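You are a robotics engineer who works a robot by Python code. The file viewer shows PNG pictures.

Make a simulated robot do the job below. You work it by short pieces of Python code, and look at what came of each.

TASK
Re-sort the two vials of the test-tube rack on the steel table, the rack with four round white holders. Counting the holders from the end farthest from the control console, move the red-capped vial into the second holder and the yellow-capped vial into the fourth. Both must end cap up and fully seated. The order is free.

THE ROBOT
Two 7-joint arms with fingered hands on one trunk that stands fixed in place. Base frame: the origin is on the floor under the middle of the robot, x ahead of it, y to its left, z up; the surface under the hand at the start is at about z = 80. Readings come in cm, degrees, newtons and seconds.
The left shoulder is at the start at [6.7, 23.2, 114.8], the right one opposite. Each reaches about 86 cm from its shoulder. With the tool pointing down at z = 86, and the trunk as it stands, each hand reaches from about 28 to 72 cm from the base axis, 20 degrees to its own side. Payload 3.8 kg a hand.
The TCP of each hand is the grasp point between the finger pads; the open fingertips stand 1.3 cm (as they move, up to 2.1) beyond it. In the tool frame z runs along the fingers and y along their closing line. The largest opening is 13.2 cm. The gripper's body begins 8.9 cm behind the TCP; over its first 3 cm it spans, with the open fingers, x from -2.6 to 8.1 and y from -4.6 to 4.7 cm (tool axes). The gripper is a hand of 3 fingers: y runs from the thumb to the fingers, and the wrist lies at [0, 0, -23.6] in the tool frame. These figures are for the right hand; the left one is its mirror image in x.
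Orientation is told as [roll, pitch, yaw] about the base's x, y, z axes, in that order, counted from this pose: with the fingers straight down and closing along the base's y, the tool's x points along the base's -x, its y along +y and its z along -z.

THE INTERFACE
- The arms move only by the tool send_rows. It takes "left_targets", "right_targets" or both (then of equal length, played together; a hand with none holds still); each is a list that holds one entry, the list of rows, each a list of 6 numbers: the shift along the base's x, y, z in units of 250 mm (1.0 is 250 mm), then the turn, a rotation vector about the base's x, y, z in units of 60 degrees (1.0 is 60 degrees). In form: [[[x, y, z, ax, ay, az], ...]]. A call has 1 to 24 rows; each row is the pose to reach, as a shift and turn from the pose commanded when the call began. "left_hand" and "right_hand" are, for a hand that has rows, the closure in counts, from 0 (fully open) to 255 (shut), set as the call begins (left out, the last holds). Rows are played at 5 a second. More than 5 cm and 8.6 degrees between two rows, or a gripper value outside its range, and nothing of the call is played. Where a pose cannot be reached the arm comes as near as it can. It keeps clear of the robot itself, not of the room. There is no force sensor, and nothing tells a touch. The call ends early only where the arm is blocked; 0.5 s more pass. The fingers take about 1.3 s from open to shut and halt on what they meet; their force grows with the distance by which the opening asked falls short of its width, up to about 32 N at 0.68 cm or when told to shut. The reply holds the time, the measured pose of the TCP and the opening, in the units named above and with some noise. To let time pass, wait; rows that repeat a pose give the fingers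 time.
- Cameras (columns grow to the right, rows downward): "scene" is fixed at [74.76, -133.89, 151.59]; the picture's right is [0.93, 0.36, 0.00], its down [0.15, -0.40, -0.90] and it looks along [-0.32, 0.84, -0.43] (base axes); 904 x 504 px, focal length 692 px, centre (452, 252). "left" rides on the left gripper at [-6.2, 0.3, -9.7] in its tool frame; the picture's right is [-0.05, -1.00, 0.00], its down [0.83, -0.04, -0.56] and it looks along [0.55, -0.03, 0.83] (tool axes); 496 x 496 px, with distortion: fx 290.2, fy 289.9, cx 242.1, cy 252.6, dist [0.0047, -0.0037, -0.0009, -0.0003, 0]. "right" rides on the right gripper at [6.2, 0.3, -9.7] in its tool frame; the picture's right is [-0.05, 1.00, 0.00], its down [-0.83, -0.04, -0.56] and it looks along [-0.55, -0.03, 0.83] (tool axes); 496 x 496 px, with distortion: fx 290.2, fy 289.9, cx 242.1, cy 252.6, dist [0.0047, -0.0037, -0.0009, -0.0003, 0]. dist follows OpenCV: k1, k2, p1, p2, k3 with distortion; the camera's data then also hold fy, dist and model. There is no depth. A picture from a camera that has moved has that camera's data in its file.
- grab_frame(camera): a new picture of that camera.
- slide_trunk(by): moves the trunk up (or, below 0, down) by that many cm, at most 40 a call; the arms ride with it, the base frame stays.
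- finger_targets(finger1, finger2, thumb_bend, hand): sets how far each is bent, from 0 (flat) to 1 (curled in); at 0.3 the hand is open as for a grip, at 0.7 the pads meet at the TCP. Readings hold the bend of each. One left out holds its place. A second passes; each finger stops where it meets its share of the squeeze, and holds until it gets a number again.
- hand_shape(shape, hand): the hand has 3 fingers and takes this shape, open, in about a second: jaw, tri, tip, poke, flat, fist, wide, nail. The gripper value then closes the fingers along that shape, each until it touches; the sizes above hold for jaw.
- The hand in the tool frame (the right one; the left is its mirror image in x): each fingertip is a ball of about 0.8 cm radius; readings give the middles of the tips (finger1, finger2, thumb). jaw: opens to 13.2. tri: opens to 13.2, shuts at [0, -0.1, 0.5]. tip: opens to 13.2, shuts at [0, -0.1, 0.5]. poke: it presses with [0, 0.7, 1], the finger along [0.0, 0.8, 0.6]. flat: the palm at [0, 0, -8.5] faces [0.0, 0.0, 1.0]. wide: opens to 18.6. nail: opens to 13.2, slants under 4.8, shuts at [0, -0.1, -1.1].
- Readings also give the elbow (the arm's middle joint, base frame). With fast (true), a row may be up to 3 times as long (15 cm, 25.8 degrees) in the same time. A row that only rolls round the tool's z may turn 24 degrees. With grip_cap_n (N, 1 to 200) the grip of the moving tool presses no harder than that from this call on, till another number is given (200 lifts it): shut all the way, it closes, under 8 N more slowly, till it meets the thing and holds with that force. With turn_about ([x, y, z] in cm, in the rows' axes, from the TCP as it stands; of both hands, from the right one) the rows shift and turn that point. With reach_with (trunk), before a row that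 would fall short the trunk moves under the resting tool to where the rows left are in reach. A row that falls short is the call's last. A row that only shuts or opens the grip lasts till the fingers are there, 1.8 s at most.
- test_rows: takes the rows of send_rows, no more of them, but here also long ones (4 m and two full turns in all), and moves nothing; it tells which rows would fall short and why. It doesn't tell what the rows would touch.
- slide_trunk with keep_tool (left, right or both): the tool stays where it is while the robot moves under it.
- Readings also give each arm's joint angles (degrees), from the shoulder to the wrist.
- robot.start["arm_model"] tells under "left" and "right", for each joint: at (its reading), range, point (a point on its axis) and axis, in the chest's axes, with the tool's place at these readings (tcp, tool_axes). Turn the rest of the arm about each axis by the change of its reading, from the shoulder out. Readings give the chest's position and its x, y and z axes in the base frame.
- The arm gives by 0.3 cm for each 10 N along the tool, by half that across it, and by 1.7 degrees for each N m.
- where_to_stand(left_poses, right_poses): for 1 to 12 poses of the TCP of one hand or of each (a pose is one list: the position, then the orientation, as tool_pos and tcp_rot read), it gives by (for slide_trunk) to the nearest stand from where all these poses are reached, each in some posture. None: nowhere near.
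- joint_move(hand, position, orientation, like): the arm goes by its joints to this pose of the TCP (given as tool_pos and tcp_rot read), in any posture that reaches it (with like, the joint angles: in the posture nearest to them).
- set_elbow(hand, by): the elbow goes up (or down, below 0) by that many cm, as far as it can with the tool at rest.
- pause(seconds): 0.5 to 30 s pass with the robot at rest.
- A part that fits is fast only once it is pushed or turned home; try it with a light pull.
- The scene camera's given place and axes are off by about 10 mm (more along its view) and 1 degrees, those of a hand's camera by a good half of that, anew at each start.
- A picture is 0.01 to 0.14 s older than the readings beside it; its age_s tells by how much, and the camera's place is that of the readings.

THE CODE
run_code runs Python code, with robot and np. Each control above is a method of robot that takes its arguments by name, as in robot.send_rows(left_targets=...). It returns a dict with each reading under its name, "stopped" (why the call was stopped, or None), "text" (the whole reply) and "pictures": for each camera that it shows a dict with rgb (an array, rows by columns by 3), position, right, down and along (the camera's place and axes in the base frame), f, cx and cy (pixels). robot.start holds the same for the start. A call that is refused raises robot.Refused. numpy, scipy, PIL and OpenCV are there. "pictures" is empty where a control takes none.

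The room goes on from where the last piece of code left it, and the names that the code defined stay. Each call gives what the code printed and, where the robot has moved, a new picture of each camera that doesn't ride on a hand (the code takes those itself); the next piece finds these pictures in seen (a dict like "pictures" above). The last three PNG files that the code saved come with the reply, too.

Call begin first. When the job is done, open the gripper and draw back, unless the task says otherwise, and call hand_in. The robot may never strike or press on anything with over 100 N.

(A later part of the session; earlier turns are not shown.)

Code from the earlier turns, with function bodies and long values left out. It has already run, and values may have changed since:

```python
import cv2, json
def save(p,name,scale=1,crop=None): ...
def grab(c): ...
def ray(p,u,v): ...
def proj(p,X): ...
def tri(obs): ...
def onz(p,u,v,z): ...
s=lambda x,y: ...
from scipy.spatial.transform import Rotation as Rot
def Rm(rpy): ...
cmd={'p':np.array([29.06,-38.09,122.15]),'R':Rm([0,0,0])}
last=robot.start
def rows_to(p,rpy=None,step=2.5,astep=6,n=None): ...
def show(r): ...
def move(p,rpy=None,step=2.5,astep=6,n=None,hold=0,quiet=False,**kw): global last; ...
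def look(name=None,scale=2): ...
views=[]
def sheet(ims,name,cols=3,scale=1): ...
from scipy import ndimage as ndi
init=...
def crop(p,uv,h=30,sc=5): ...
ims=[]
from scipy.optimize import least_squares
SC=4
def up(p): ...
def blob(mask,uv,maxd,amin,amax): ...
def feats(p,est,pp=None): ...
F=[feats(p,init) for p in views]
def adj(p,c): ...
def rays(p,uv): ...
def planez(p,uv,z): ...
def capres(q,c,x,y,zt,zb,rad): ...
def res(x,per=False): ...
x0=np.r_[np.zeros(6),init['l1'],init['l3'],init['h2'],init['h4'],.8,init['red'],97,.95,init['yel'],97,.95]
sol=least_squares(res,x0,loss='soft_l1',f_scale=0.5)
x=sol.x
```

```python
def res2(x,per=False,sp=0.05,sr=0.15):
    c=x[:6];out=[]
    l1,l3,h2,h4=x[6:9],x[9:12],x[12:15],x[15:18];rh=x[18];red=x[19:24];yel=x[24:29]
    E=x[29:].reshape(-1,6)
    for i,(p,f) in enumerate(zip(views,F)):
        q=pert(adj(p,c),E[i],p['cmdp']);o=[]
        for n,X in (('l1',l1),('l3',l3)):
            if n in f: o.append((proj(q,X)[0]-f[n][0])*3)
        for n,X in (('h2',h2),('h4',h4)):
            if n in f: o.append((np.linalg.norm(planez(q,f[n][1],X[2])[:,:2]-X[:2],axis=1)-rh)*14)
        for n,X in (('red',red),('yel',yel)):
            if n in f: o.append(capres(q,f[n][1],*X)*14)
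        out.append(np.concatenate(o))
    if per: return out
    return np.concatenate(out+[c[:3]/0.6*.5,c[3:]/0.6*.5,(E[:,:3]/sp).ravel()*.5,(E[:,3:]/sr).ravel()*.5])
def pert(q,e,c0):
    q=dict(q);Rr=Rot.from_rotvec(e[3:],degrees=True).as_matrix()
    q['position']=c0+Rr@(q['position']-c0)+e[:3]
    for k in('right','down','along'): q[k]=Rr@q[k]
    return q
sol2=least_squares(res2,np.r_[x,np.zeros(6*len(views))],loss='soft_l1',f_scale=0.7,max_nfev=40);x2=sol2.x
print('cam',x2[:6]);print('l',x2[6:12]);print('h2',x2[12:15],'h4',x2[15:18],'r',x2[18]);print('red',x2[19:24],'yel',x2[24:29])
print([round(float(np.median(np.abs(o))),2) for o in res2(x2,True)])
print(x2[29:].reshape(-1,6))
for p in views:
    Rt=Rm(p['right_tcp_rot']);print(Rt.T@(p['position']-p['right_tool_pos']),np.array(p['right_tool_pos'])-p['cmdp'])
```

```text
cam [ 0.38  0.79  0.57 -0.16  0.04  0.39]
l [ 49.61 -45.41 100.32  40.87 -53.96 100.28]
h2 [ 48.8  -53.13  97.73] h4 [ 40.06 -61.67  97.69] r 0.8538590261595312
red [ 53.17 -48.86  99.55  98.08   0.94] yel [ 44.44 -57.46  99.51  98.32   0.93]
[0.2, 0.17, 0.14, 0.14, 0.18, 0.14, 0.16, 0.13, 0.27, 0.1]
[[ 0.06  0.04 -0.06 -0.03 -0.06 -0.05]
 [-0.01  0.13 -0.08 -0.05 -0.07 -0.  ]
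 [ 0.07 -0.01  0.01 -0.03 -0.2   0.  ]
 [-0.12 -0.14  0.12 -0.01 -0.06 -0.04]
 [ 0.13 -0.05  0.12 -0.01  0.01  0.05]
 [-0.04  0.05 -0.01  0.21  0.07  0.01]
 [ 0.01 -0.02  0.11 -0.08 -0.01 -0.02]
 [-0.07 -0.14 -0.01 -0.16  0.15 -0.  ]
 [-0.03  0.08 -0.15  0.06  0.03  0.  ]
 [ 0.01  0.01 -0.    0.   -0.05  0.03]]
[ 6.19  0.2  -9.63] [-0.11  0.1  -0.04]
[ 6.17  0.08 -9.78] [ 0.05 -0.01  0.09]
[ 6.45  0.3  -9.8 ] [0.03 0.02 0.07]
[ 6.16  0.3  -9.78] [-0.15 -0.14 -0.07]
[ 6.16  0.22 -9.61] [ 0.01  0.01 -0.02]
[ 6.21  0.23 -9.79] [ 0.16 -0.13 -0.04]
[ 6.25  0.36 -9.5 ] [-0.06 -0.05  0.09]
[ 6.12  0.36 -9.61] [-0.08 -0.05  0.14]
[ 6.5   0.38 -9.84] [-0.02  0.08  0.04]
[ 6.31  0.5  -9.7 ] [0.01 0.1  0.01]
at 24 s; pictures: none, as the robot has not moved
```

```python
A0=np.mean([Rm(p['right_tcp_rot']).T@np.stack([p['right'],p['down'],p['along']],1) for p in views],0)
U,_,Vt=np.linalg.svd(A0);A0=U@Vt;t0=np.array([6.2,.3,-9.7]);print(A0)
for p in views:
    A=Rm(p['right_tcp_rot']).T@np.stack([p['right'],p['down'],p['along']],1);print(Rot.from_matrix(A@A0.T).as_rotvec(degrees=True),end=' ')
def adjT(p,c):
    Rt=Rm(p['right_tcp_rot']);q=dict(p)
    q['position']=np.array(p['right_tool_pos'])+Rt@(t0+c[:3])
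    A=Rt@A0@Rot.from_rotvec(c[3:6],degrees=True).as_matrix()
    q['right'],q['down'],q['along']=A.T
    return q
adj_old=adj;adj=adjT
sol=least_squares(res,x2[:29],loss='soft_l1',f_scale=0.5);x=sol.x
print('\ncam',x[:6]);print('l',x[6:12]);print('h2',x[12:15],'h4',x[15:18],'r',x[18]);print('red',x[19:24],'yel',x[24:29])
print([round(float(np.median(np.abs(o))),2) for o in res(x,True)])
sol2=least_squares(lambda z:res2(z,sp=0.03,sr=0.08),np.r_[x,np.zeros(6*len(views))],loss='soft_l1',f_scale=0.7,max_nfev=40);x2=sol2.x
print('cam',x2[:6]);print('l',x2[6:12]);print('h2',x2[12:15],'h4',x2[15:18],'r',x2[18]);print('red',x2[19:24],'yel',x2[24:29])
print([round(float(np.median(np.abs(o))),2) for o in res2(x2,True)])
print(x2[29:].reshape(-1,6))
```

```text
[[-0.05 -0.83 -0.55]
 [ 1.   -0.04 -0.03]
 [ 0.   -0.55  0.83]]
[0.1  0.09 0.04] [ 0.04 -0.06  0.03] [ 0.1  -0.06  0.03] [-0.03 -0.03 -0.03] [-0.04  0.    0.06] [-0.11  0.01 -0.  ] [-0.04  0.08 -0.05] [-0.03 -0.08 -0.14] [-0.02  0.01  0.01] [0.04 0.04 0.04] 
cam [-0.71  0.21  0.02 -0.3   0.9  -0.56]
l [ 49.56 -44.82  99.74  40.74 -53.89  99.79]
h2 [ 48.89 -52.85  97.08] h4 [ 40.09 -61.83  97.1 ] r 0.8797258585740131
red [ 53.33 -48.34  98.98  97.45   0.97] yel [ 44.49 -57.42  98.98  97.74   0.96]
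[0.24, 0.62, 0.33, 0.53, 0.64, 1.55, 0.96, 0.54, 0.4, 0.37]
cam [-0.82  0.29  0.16 -0.12  0.64 -0.55]
l [ 49.54 -44.99  99.79  40.78 -53.91  99.76]
h2 [ 48.86 -52.9   97.14] h4 [ 40.1  -61.8   97.11] r 0.8725982152176746
red [ 53.25 -48.45  99.01  97.5    0.96] yel [ 44.5  -57.41  98.97  97.76   0.95]
[0.21, 0.18, 0.15, 0.16, 0.18, 0.16, 0.16, 0.14, 0.27, 0.11]
[[ 0.02 -0.01 -0.04 -0.05 -0.01 -0.08]
 [-0.07 -0.03 -0.02 -0.06 -0.01 -0.03]
 [-0.03  0.01  0.03 -0.01 -0.02  0.03]
 [-0.    0.01  0.12  0.02 -0.05 -0.01]
 [ 0.05 -0.09  0.02  0.01 -0.04 -0.01]
 [-0.06  0.1   0.02  0.07  0.06  0.01]
 [ 0.04  0.1  -0.06  0.02 -0.    0.03]
 [ 0.04  0.08 -0.07  0.    0.02  0.11]
 [-0.02 -0.05  0.01 -0.02  0.01 -0.01]
 [ 0.01 -0.03  0.01 -0.02 -0.03 -0.  ]]
at 24 s; pictures: none, as the robot has not moved
```

```python
CAM=x2[:6].copy()
H={1:np.array([53.27,-48.42]),2:np.array([48.87,-52.88]),3:np.array([44.48,-57.37]),4:np.array([40.09,-61.82])}
move([45.7,-56,110],[0,0,-45],astep=8)
ims=[]
ex=Rm([0,0,-45])[:,0]
for k in (2,4):
    move(np.r_[H[k]-ex[:2]*5.4,108],hold=1);p=look();q=adjT(p,CAM)
    ims.append(crop(p,proj(q,np.r_[H[k],97.1])[0],50,6))
sheet(ims,'c.png',2)
move(np.r_[H[3],108],hold=1)
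ims=[]
for c in (120,150,170,190,210,230):
    r=move(cmd['p'],right_hand=c,hold=2,quiet=True);print(c,r['right_finger_gap'],r['right_fingertips'],r['right_bend']);ims.append(look())
sheet(ims,'v.png')
save(grab('scene'),'s.png',5,(340,170,580,440))
```

```text
t 28.5 stop None pos [45.71, -56.09, 109.98] rot [0.0, -0.1, -45.3] gap 13.19 tips [[1.24, 7.38, 0.49], [-1.24, 7.53, 0.42], [-0.05, -7.44, 0.38]] cmd [ 45.7 -56.  110. ]
t 31.5 stop None pos [52.61, -56.58, 107.9] rot [0.1, 0.0, -45.1] gap 13.19 tips [[1.24, 7.38, 0.49], [-1.24, 7.53, 0.42], [-0.05, -7.44, 0.38]] cmd [ 52.69 -56.7  108.  ]
t 33.8 stop None pos [43.88, -65.62, 107.88] rot [0.1, 0.0, -45.1] gap 13.19 tips [[1.24, 7.38, 0.49], [-1.24, 7.53, 0.42], [-0.05, -7.44, 0.38]] cmd [ 43.91 -65.64 108.  ]
t 35.4 stop None pos [44.29, -57.29, 107.85] rot [0.0, -0.1, -45.1] gap 13.19 tips [[1.24, 7.38, 0.49], [-1.24, 7.53, 0.42], [-0.05, -7.44, 0.38]] cmd [ 44.48 -57.37 108.  ]
120 6.9 [[1.2, 4.18, 0.53], [-1.15, 4.25, 0.49], [0.0, -4.47, 0.4]] [0.49, 0.49, 0.49]
150 5.48 [[1.18, 3.47, 0.5], [-1.25, 3.47, 0.47], [0.07, -3.6, 0.42]] [0.54, 0.54, 0.53]
170 4.25 [[1.22, 3.03, 0.48], [-1.22, 2.99, 0.53], [0.07, -3.05, 0.42]] [0.57, 0.57, 0.57]
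190 3.32 [[1.15, 2.41, 0.51], [-1.18, 2.41, 0.5], [0.01, -2.49, 0.41]] [0.6, 0.6, 0.6]
210 2.35 [[1.18, 1.88, 0.53], [-1.2, 1.85, 0.48], [0.02, -2.09, 0.48]] [0.63, 0.63, 0.63]
230 1.16 [[1.23, 1.45, 0.49], [-1.22, 1.45, 0.47], [-0.03, -1.52, 0.39]] [0.66, 0.66, 0.67]
at 47 s; pictures: scene, c.png, v.png, s.png
```

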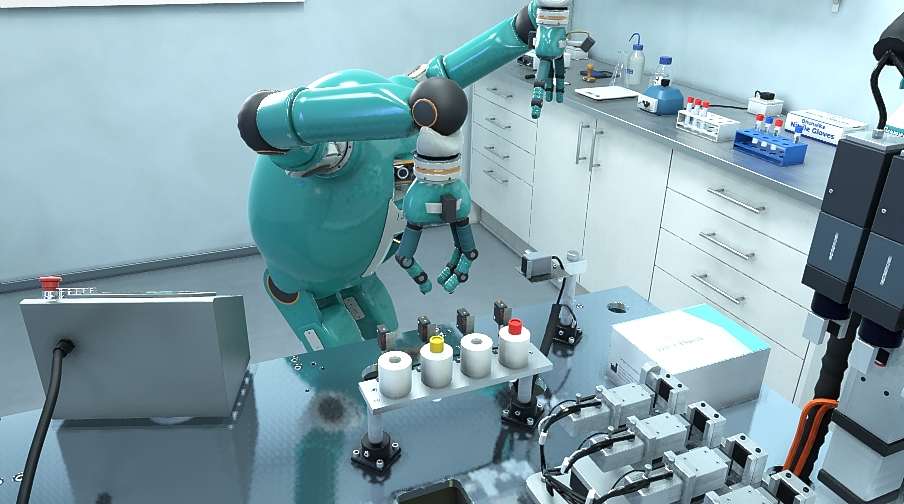

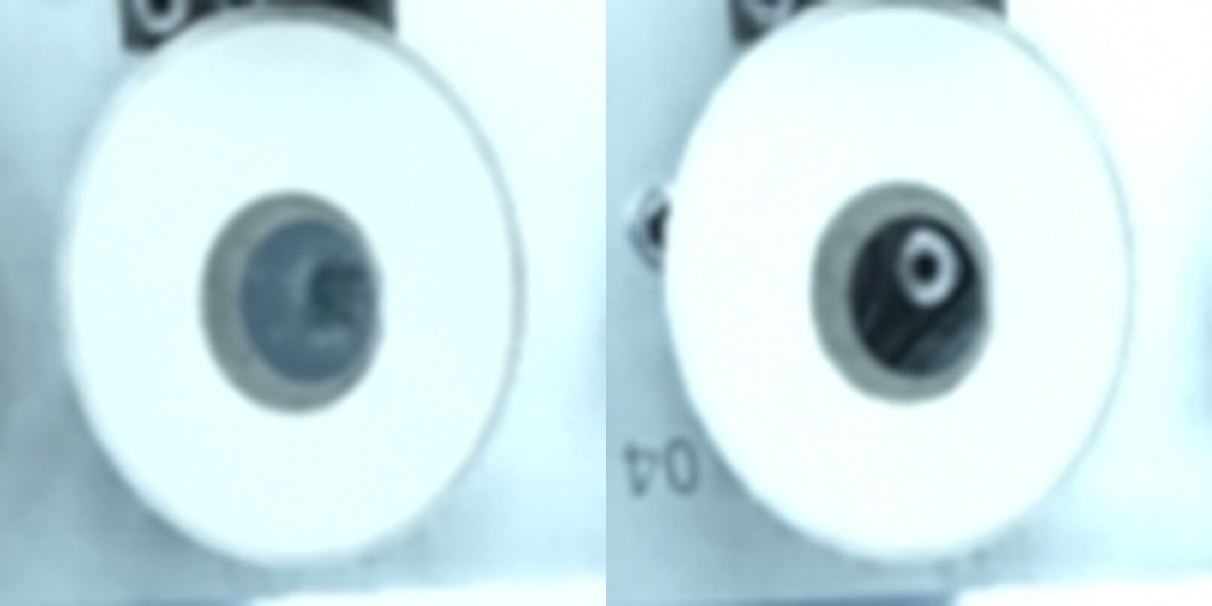

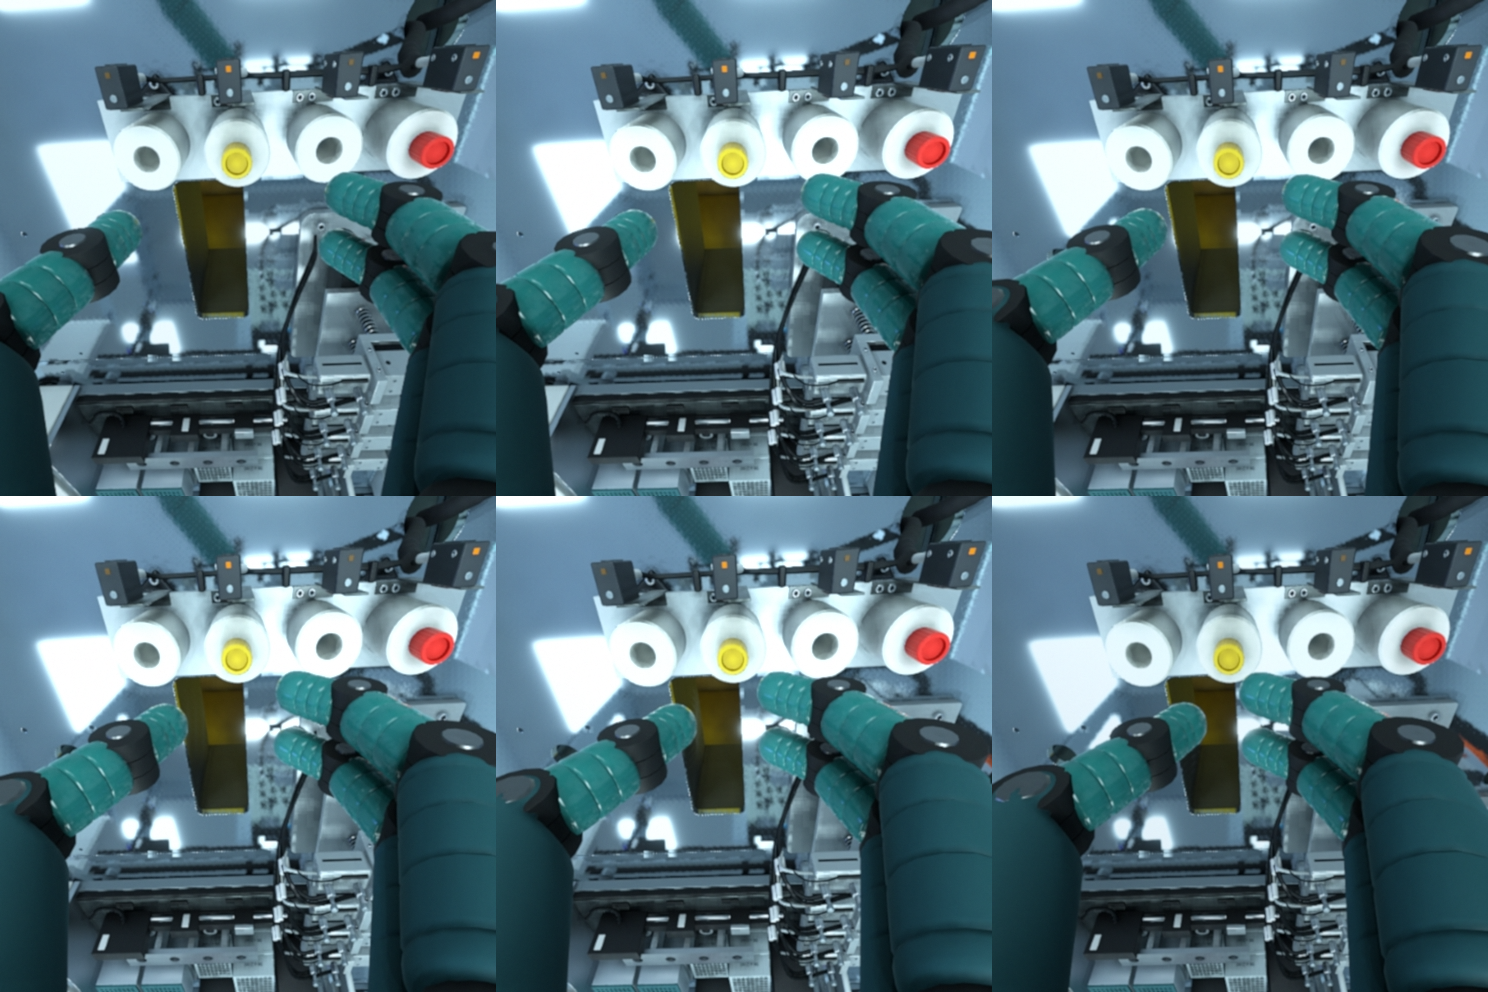

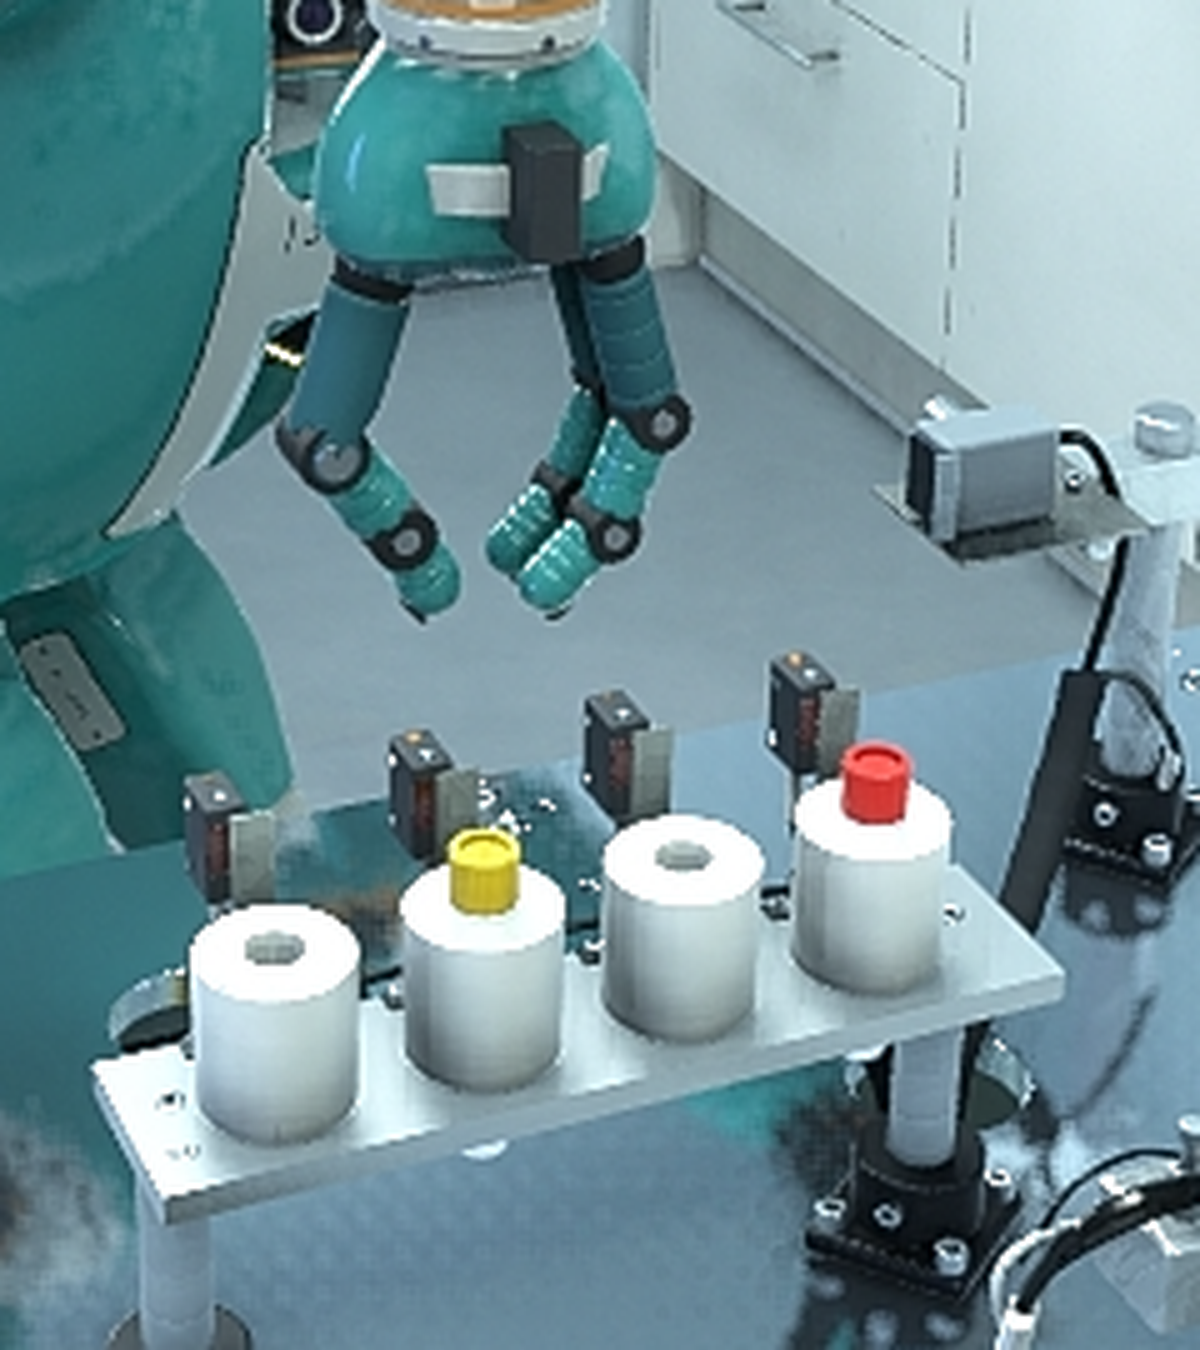

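```python
def circ(c,r,n=60):
    a=np.linspace(0,2*np.pi,n);return np.array(c)+r*np.stack([np.cos(a),np.sin(a),0*a],1)
def overlay(p,box=(130,110,370,310),sc=5,extra=(),tips=True,holes=True):
    q=adjT(p,CAM);im=cv2.resize(np.ascontiguousarray(p['rgb'][box[1]:box[3],box[0]:box[2]]),None,fx=sc,fy=sc,interpolation=cv2.INTER_CUBIC)
    def dr(X,col):
        uv=(proj(q,X)+.5-box[:2])*sc-.5
        cv2.polylines(im,[np.round(uv*16).astype(np.int32)],False,col,1,cv2.LINE_AA,4)
    Rt=Rm(p['right_tcp_rot'])
    if tips:
      for t in p['right_fingertips']:
        c=np.array(p['right_tool_pos'])+Rt@np.array(t);d=c-q['position'];d/=np.linalg.norm(d)
        a=np.cross(d,[1,0,0]);a/=np.linalg.norm(a);b=np.cross(d,a);an=np.linspace(0,2*np.pi,40)
        dr(c+.8*(np.outer(np.cos(an),a)+np.outer(np.sin(an),b)),(255,0,255))
    if holes:
      for k in H: dr(circ(np.r_[H[k],97.1],.87),(0,0,255))
    for X in extra: dr(X,(255,0,0))
    return im
save(overlay(views[-2],extra=[circ(np.r_[H[3],99],.95)]),'c.png')
```

```text
at 47 s; pictures: c.png
```

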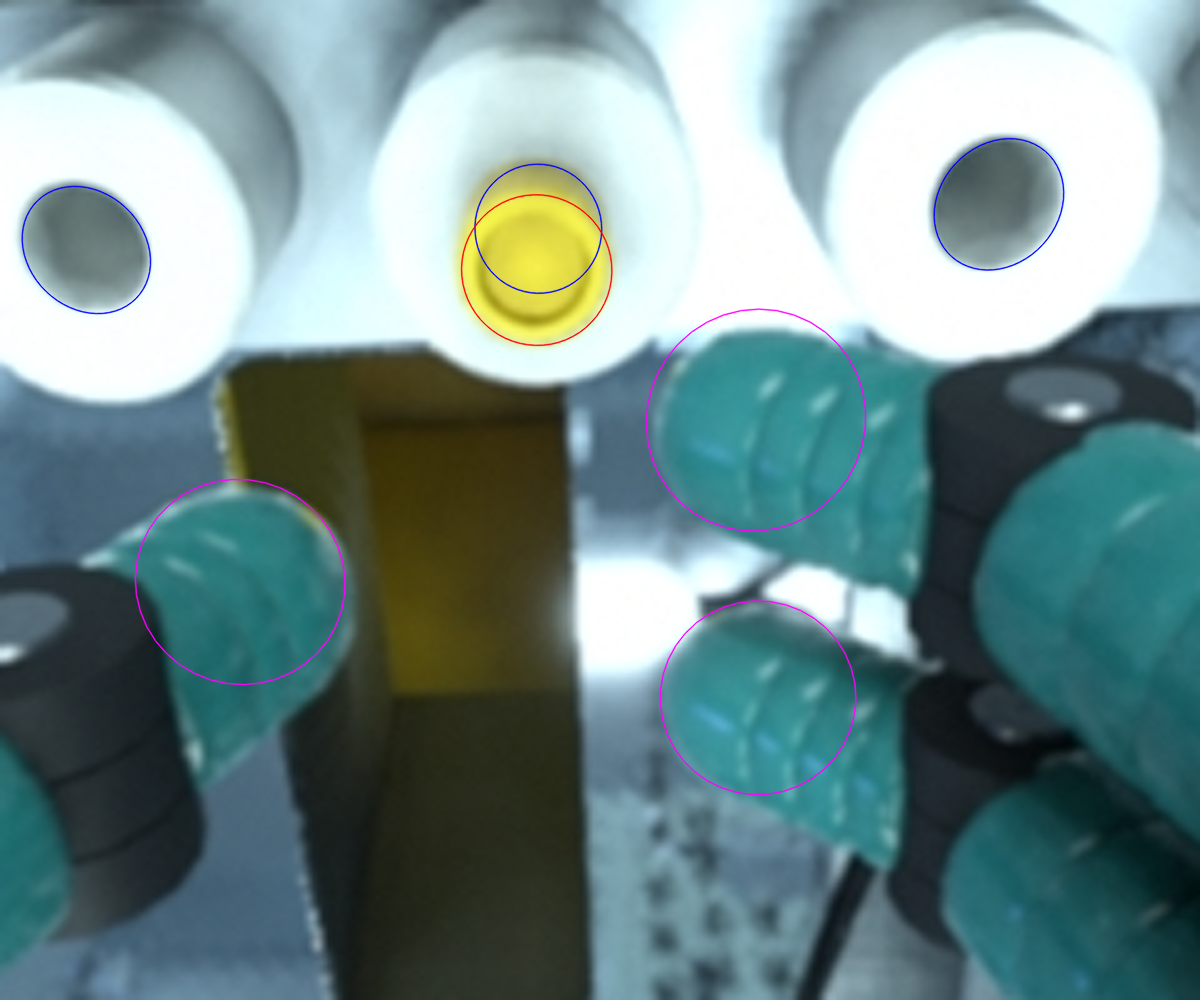

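```python
ey=Rm([0,0,-45])[:,1];ex=Rm([0,0,-45])[:,0]
def fine(P,it=2,tol=0.04,**kw):
    P=np.array(P,float)
    for i in range(it):
        e=P-np.array(last['right_tool_pos'])
        if np.abs(e).max()<tol: break
        move(cmd['p']+np.clip(e,-.3,.3),hold=1,quiet=True,**kw)
    show(last)
G=np.r_[H[3],98.8]-0.27*ey
move(cmd['p'],right_hand=175,hold=3)
move(G+[0,0,3],step=1.5,hold=1);fine(G+[0,0,3])
p=look();save(overlay(p,extra=[circ(np.r_[H[3],99],.95)]),'c.png')
```

```text
t 48.2 stop None pos [44.28, -57.33, 107.84] rot [0.0, 0.0, -45.1] gap 3.92 tips [[1.24, 2.94, 0.49], [-1.26, 2.85, 0.51], [-0.08, -2.93, 0.46]] cmd [ 44.48 -57.37 108.  ]
t 49.7 stop None pos [44.41, -57.75, 101.76] rot [0.1, 0.0, -45.1] gap 3.97 tips [[1.24, 2.94, 0.49], [-1.26, 2.85, 0.51], [-0.08, -2.93, 0.46]] cmd [ 44.29 -57.56 101.8 ]
t 50.7 stop None pos [44.24, -57.55, 101.84] rot [0.1, -0.1, -45.1] gap 3.97 tips [[1.24, 2.94, 0.49], [-1.26, 2.85, 0.51], [-0.08, -2.93, 0.46]] cmd [ 44.23 -57.38 101.84]
at 51 s; pictures: scene, c.png
```

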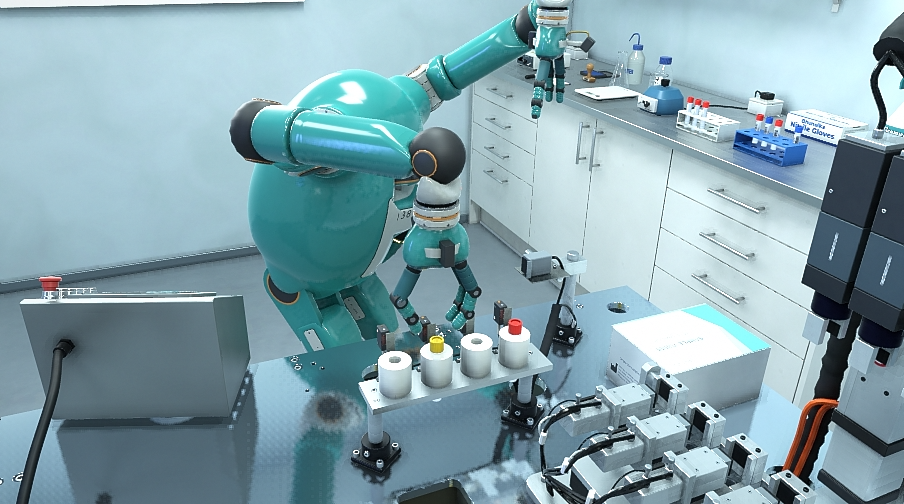

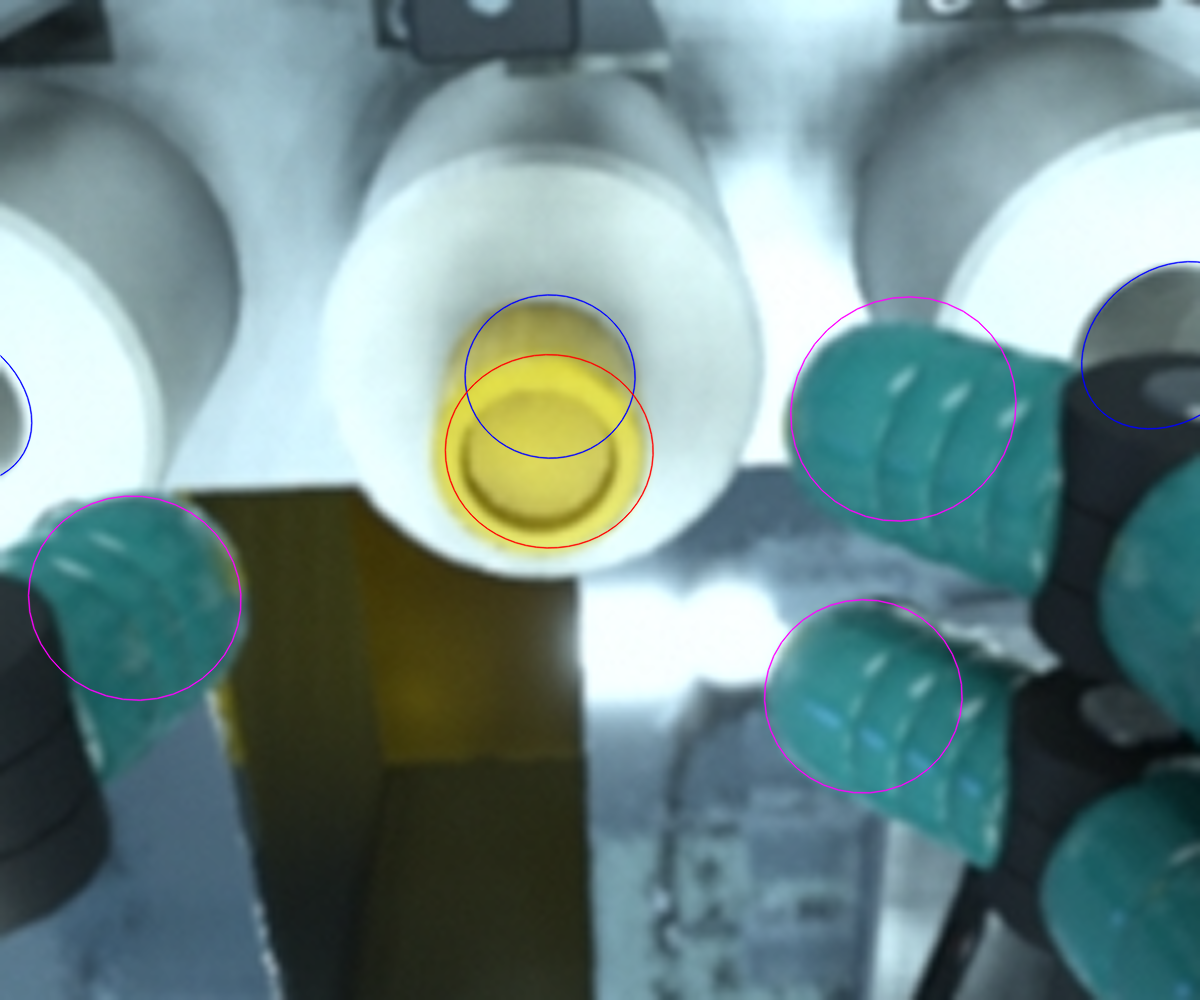

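```python
move(cmd['p']-[0,0,3],step=0.8,hold=1);fine(G,it=1)
def capfit(p,col,zt=99.0,zb=97.6,near=None):
    q=adjT(p,CAM)
    f=feats(p,{col:np.r_[near,zt]},q)[col]
    s=least_squares(lambda v:capres(q,f[1],v[0],v[1],zt,zb,.955),near,loss='soft_l1',f_scale=.02)
    return s.x,np.median(np.abs(s.fun))
def totool(p,X): return Rm(p['right_tcp_rot']).T@(np.array(X)-p['right_tool_pos'])
p=look();c,e=capfit(p,'yel',near=H[3]);print(c,e,totool(p,np.r_[c,99]))
save(overlay(p,extra=[circ(np.r_[c,99],.95)]),'c.png')
save(grab('scene'),'s.png',8,(370,280,530,420))
```

```text
t 52.5 stop None pos [44.21, -57.26, 98.94] rot [0.1, -0.1, -45.1] gap 3.97 tips [[1.24, 2.94, 0.49], [-1.26, 2.85, 0.51], [-0.08, -2.93, 0.46]] cmd [ 44.23 -57.38  98.84]
t 53.0 stop None pos [44.35, -57.71, 98.7] rot [0.0, 0.0, -45.1] gap 3.97 tips [[1.24, 2.94, 0.49], [-1.26, 2.85, 0.51], [-0.08, -2.93, 0.46]] cmd [ 44.31 -57.68  98.7 ]
[ 44.44 -57.38] 0.023287967590840786 [ 0.15  0.28 -0.28]
at 54 s; pictures: scene, c.png, s.png
```

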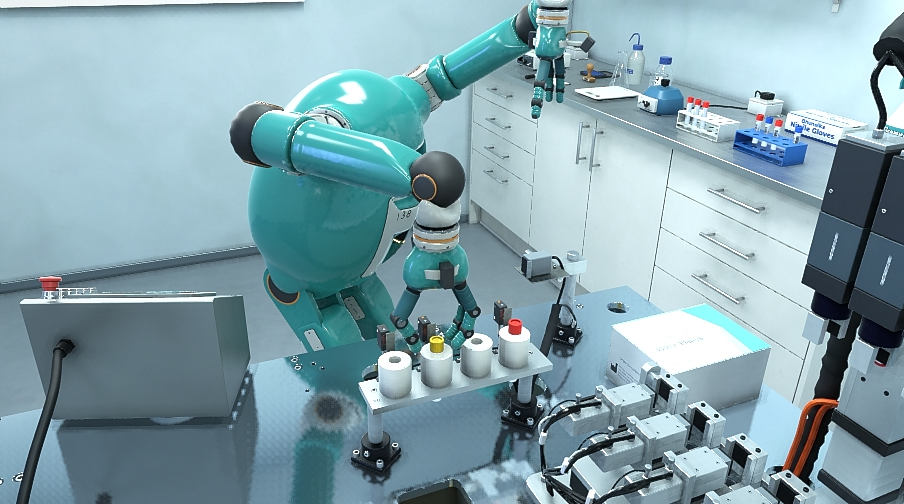

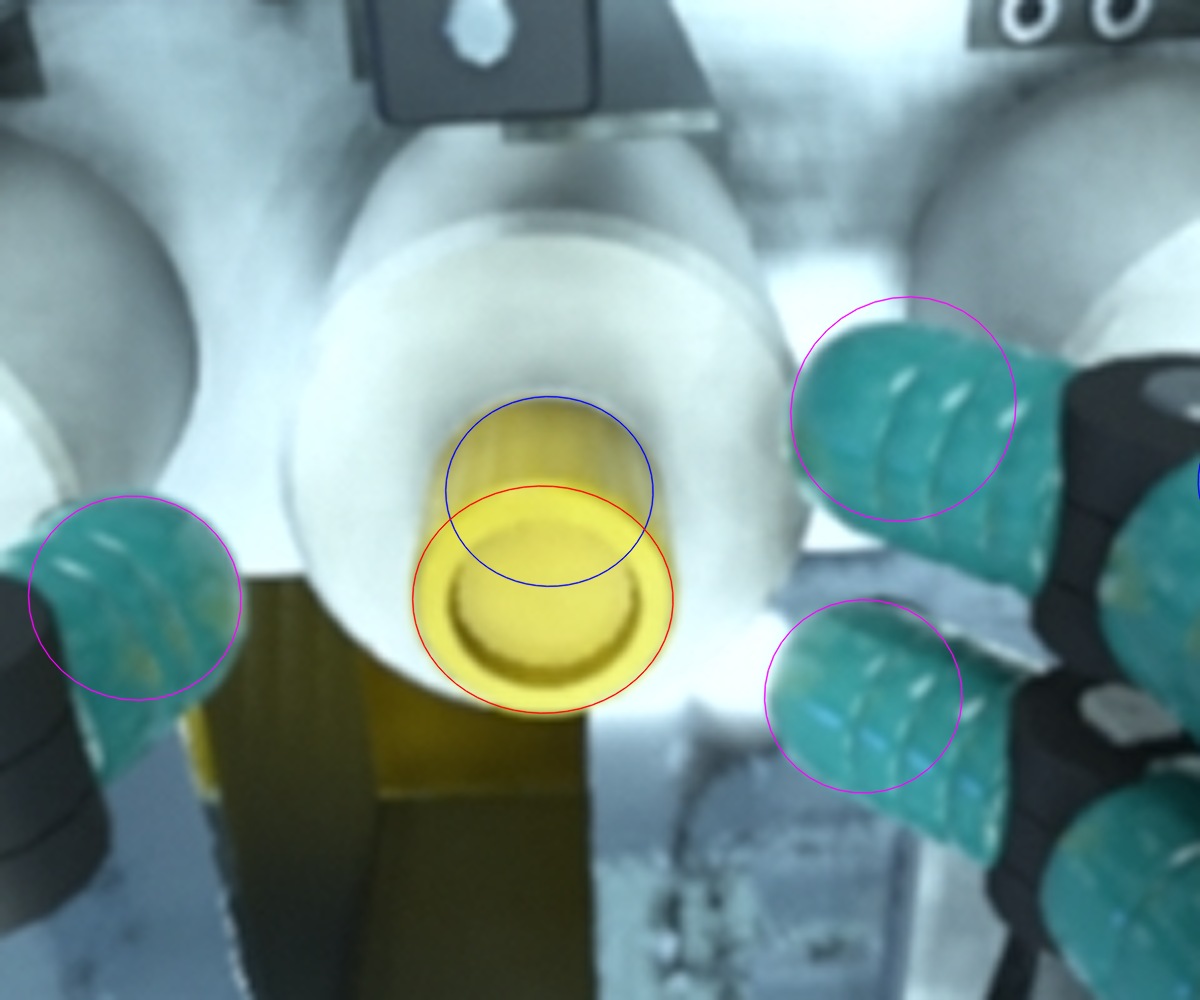

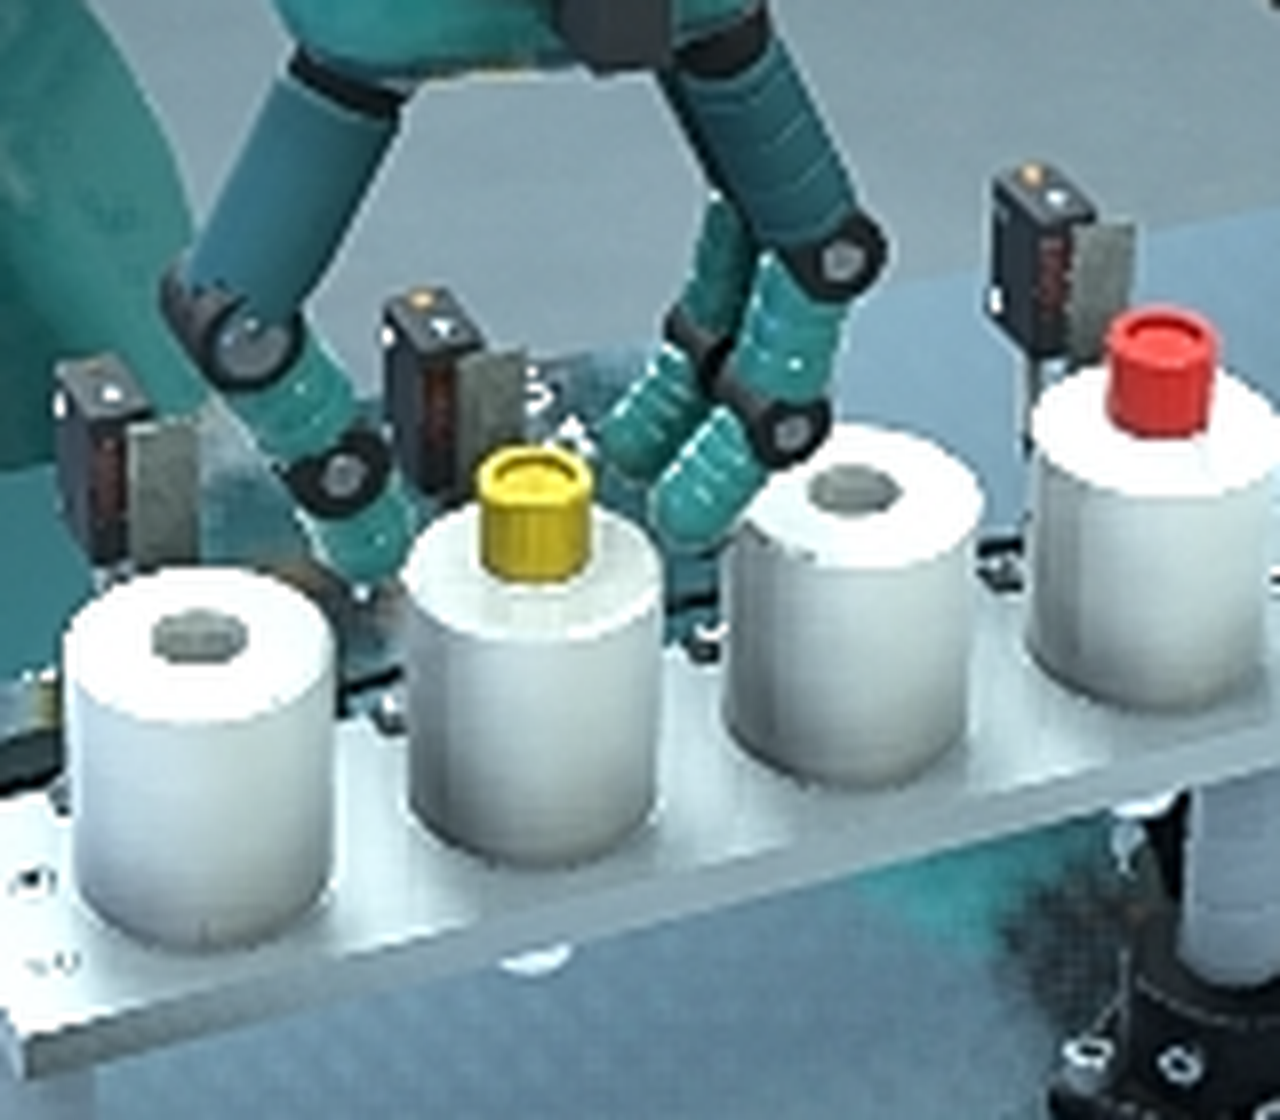

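```python
move(cmd['p']+0.17*ex+[0,0,.12],hold=2)
move(cmd['p'],right_hand=212,hold=3,grip_cap_n=12)
p=look();c,e=capfit(p,'yel',near=H[3]);print(c,e,totool(p,np.r_[c,99]),p['right_tool_pos'])
save(overlay(p,extra=[circ(np.r_[c,99],.95)]),'c.png')
save(grab('scene'),'s.png',8,(370,280,530,420))
```

```text
t 54.2 stop None pos [44.12, -57.63, 98.86] rot [0.1, -0.1, -45.1] gap 3.97 tips [[1.24, 2.94, 0.49], [-1.26, 2.85, 0.51], [-0.08, -2.93, 0.46]] cmd [ 44.19 -57.56  98.82]
t 55.8 stop None pos [44.12, -57.64, 98.84] rot [0.0, -0.1, -45.1] gap 2.24 tips [[1.27, 1.89, 0.47], [-1.19, 1.92, 0.47], [0.06, -2.03, 0.34]] cmd [ 44.19 -57.56  98.82]
[ 44.38 -57.31] 0.01504215326406394 [ 0.05  0.42 -0.16] [44.12, -57.64, 98.84]
at 56 s; pictures: scene, c.png, s.png
```

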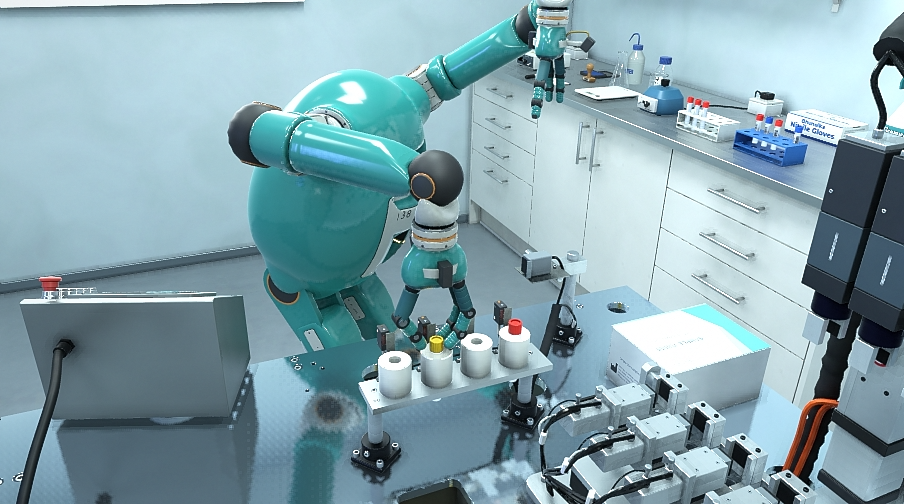

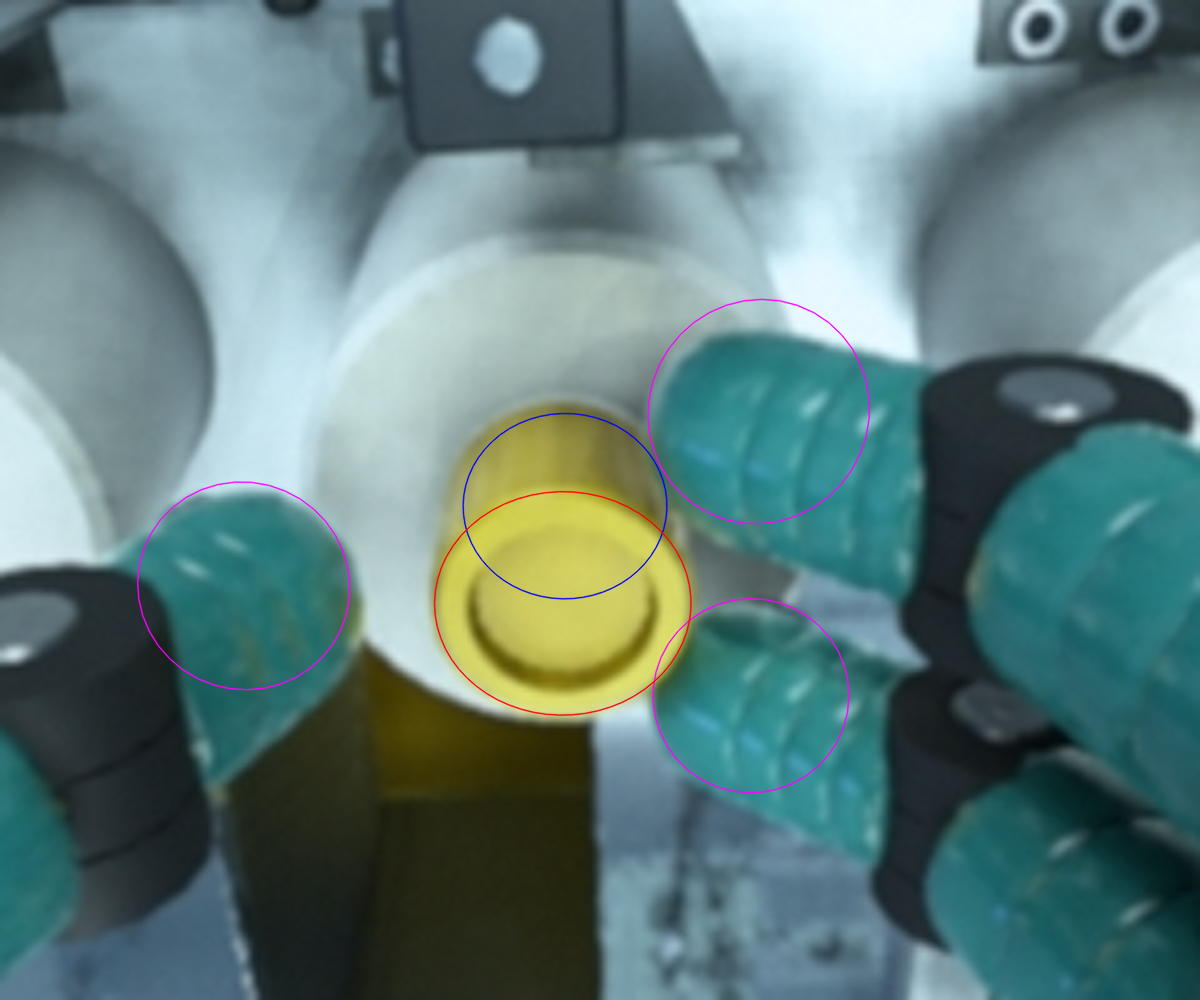

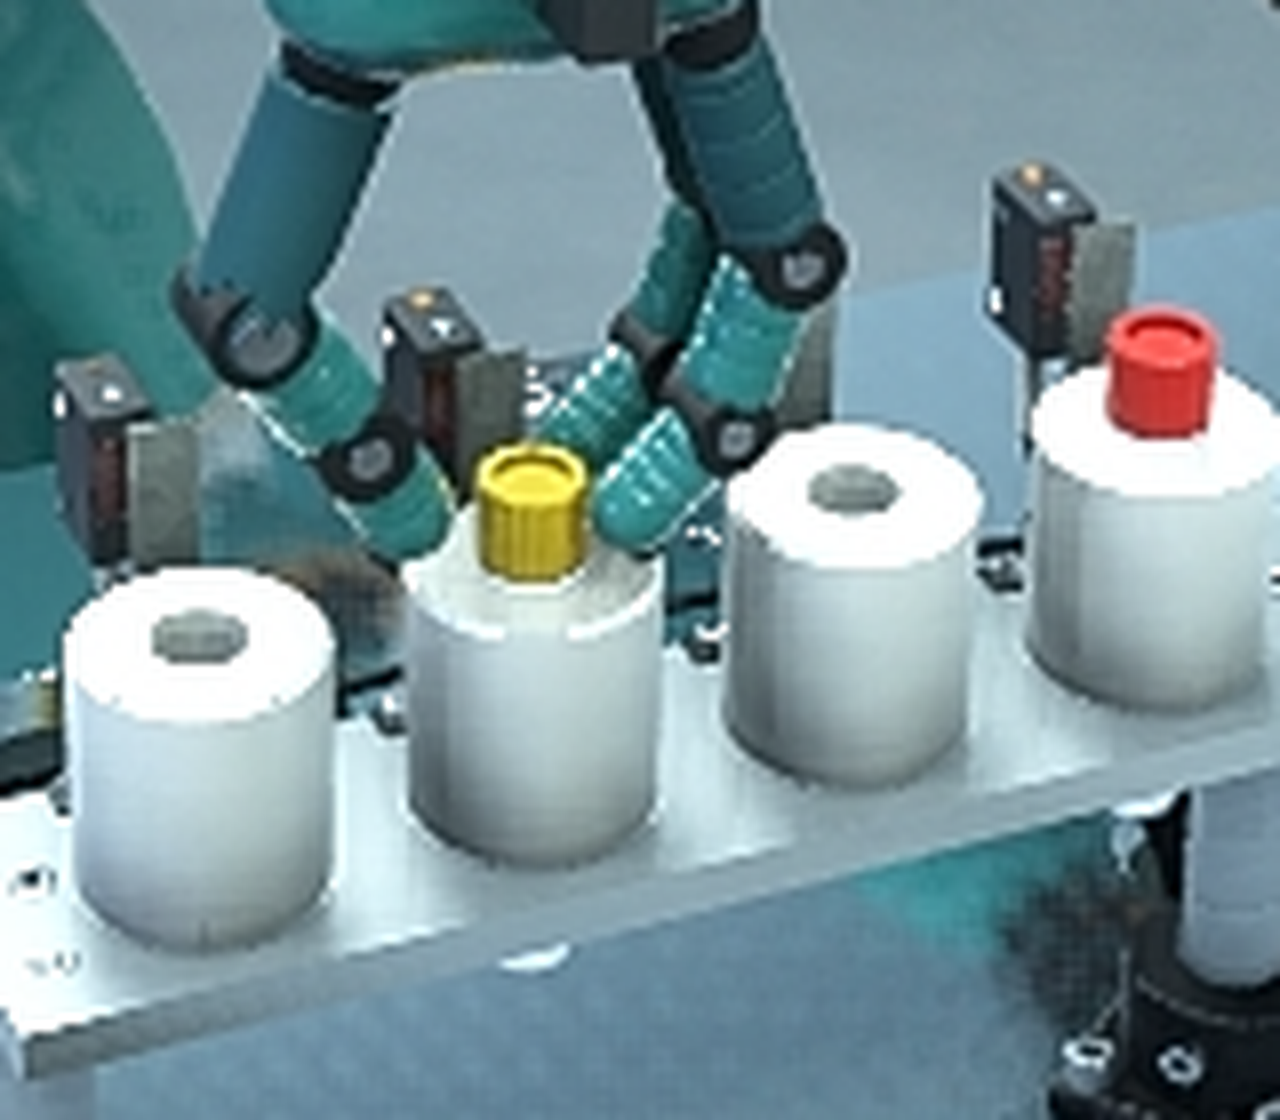

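```python
move(cmd['p']+0.17*ey+0.03*ex,hold=2)
p=look();c,e=capfit(p,'yel',near=H[3]);print(c,e,totool(p,np.r_[c,99]),p['right_tool_pos'])
move(cmd['p'],right_hand=255,hold=5,grip_cap_n=12)
p=look();c,e=capfit(p,'yel',near=H[3]);print(c,e,totool(p,np.r_[c,99]),p['right_tool_pos'])
save(overlay(p,extra=[circ(np.r_[c,99],.95)]),'c.png')
save(grab('scene'),'s.png',8,(370,280,530,420))
```

```text
t 57.0 stop None pos [44.18, -57.48, 98.85] rot [0.1, -0.1, -45.1] gap 2.25 tips [[1.27, 1.89, 0.47], [-1.19, 1.92, 0.47], [0.06, -2.03, 0.34]] cmd [ 44.29 -57.42  98.82]
[ 44.38 -57.34] 0.017950762154780864 [-0.04  0.22 -0.15] [44.19, -57.47, 98.85]
t 59.3 stop None pos [44.19, -57.48, 98.84] rot [0.1, -0.1, -45.1] gap 1.27 tips [[1.2, 1.16, 0.6], [-1.27, 1.36, 0.5], [-0.05, -1.51, 0.38]] cmd [ 44.29 -57.42  98.82]
[ 44.36 -57.52] 0.09426234034378589 [-0.15  0.1  -0.16] [44.19, -57.48, 98.84]
at 60 s; pictures: scene, c.png, s.png
```

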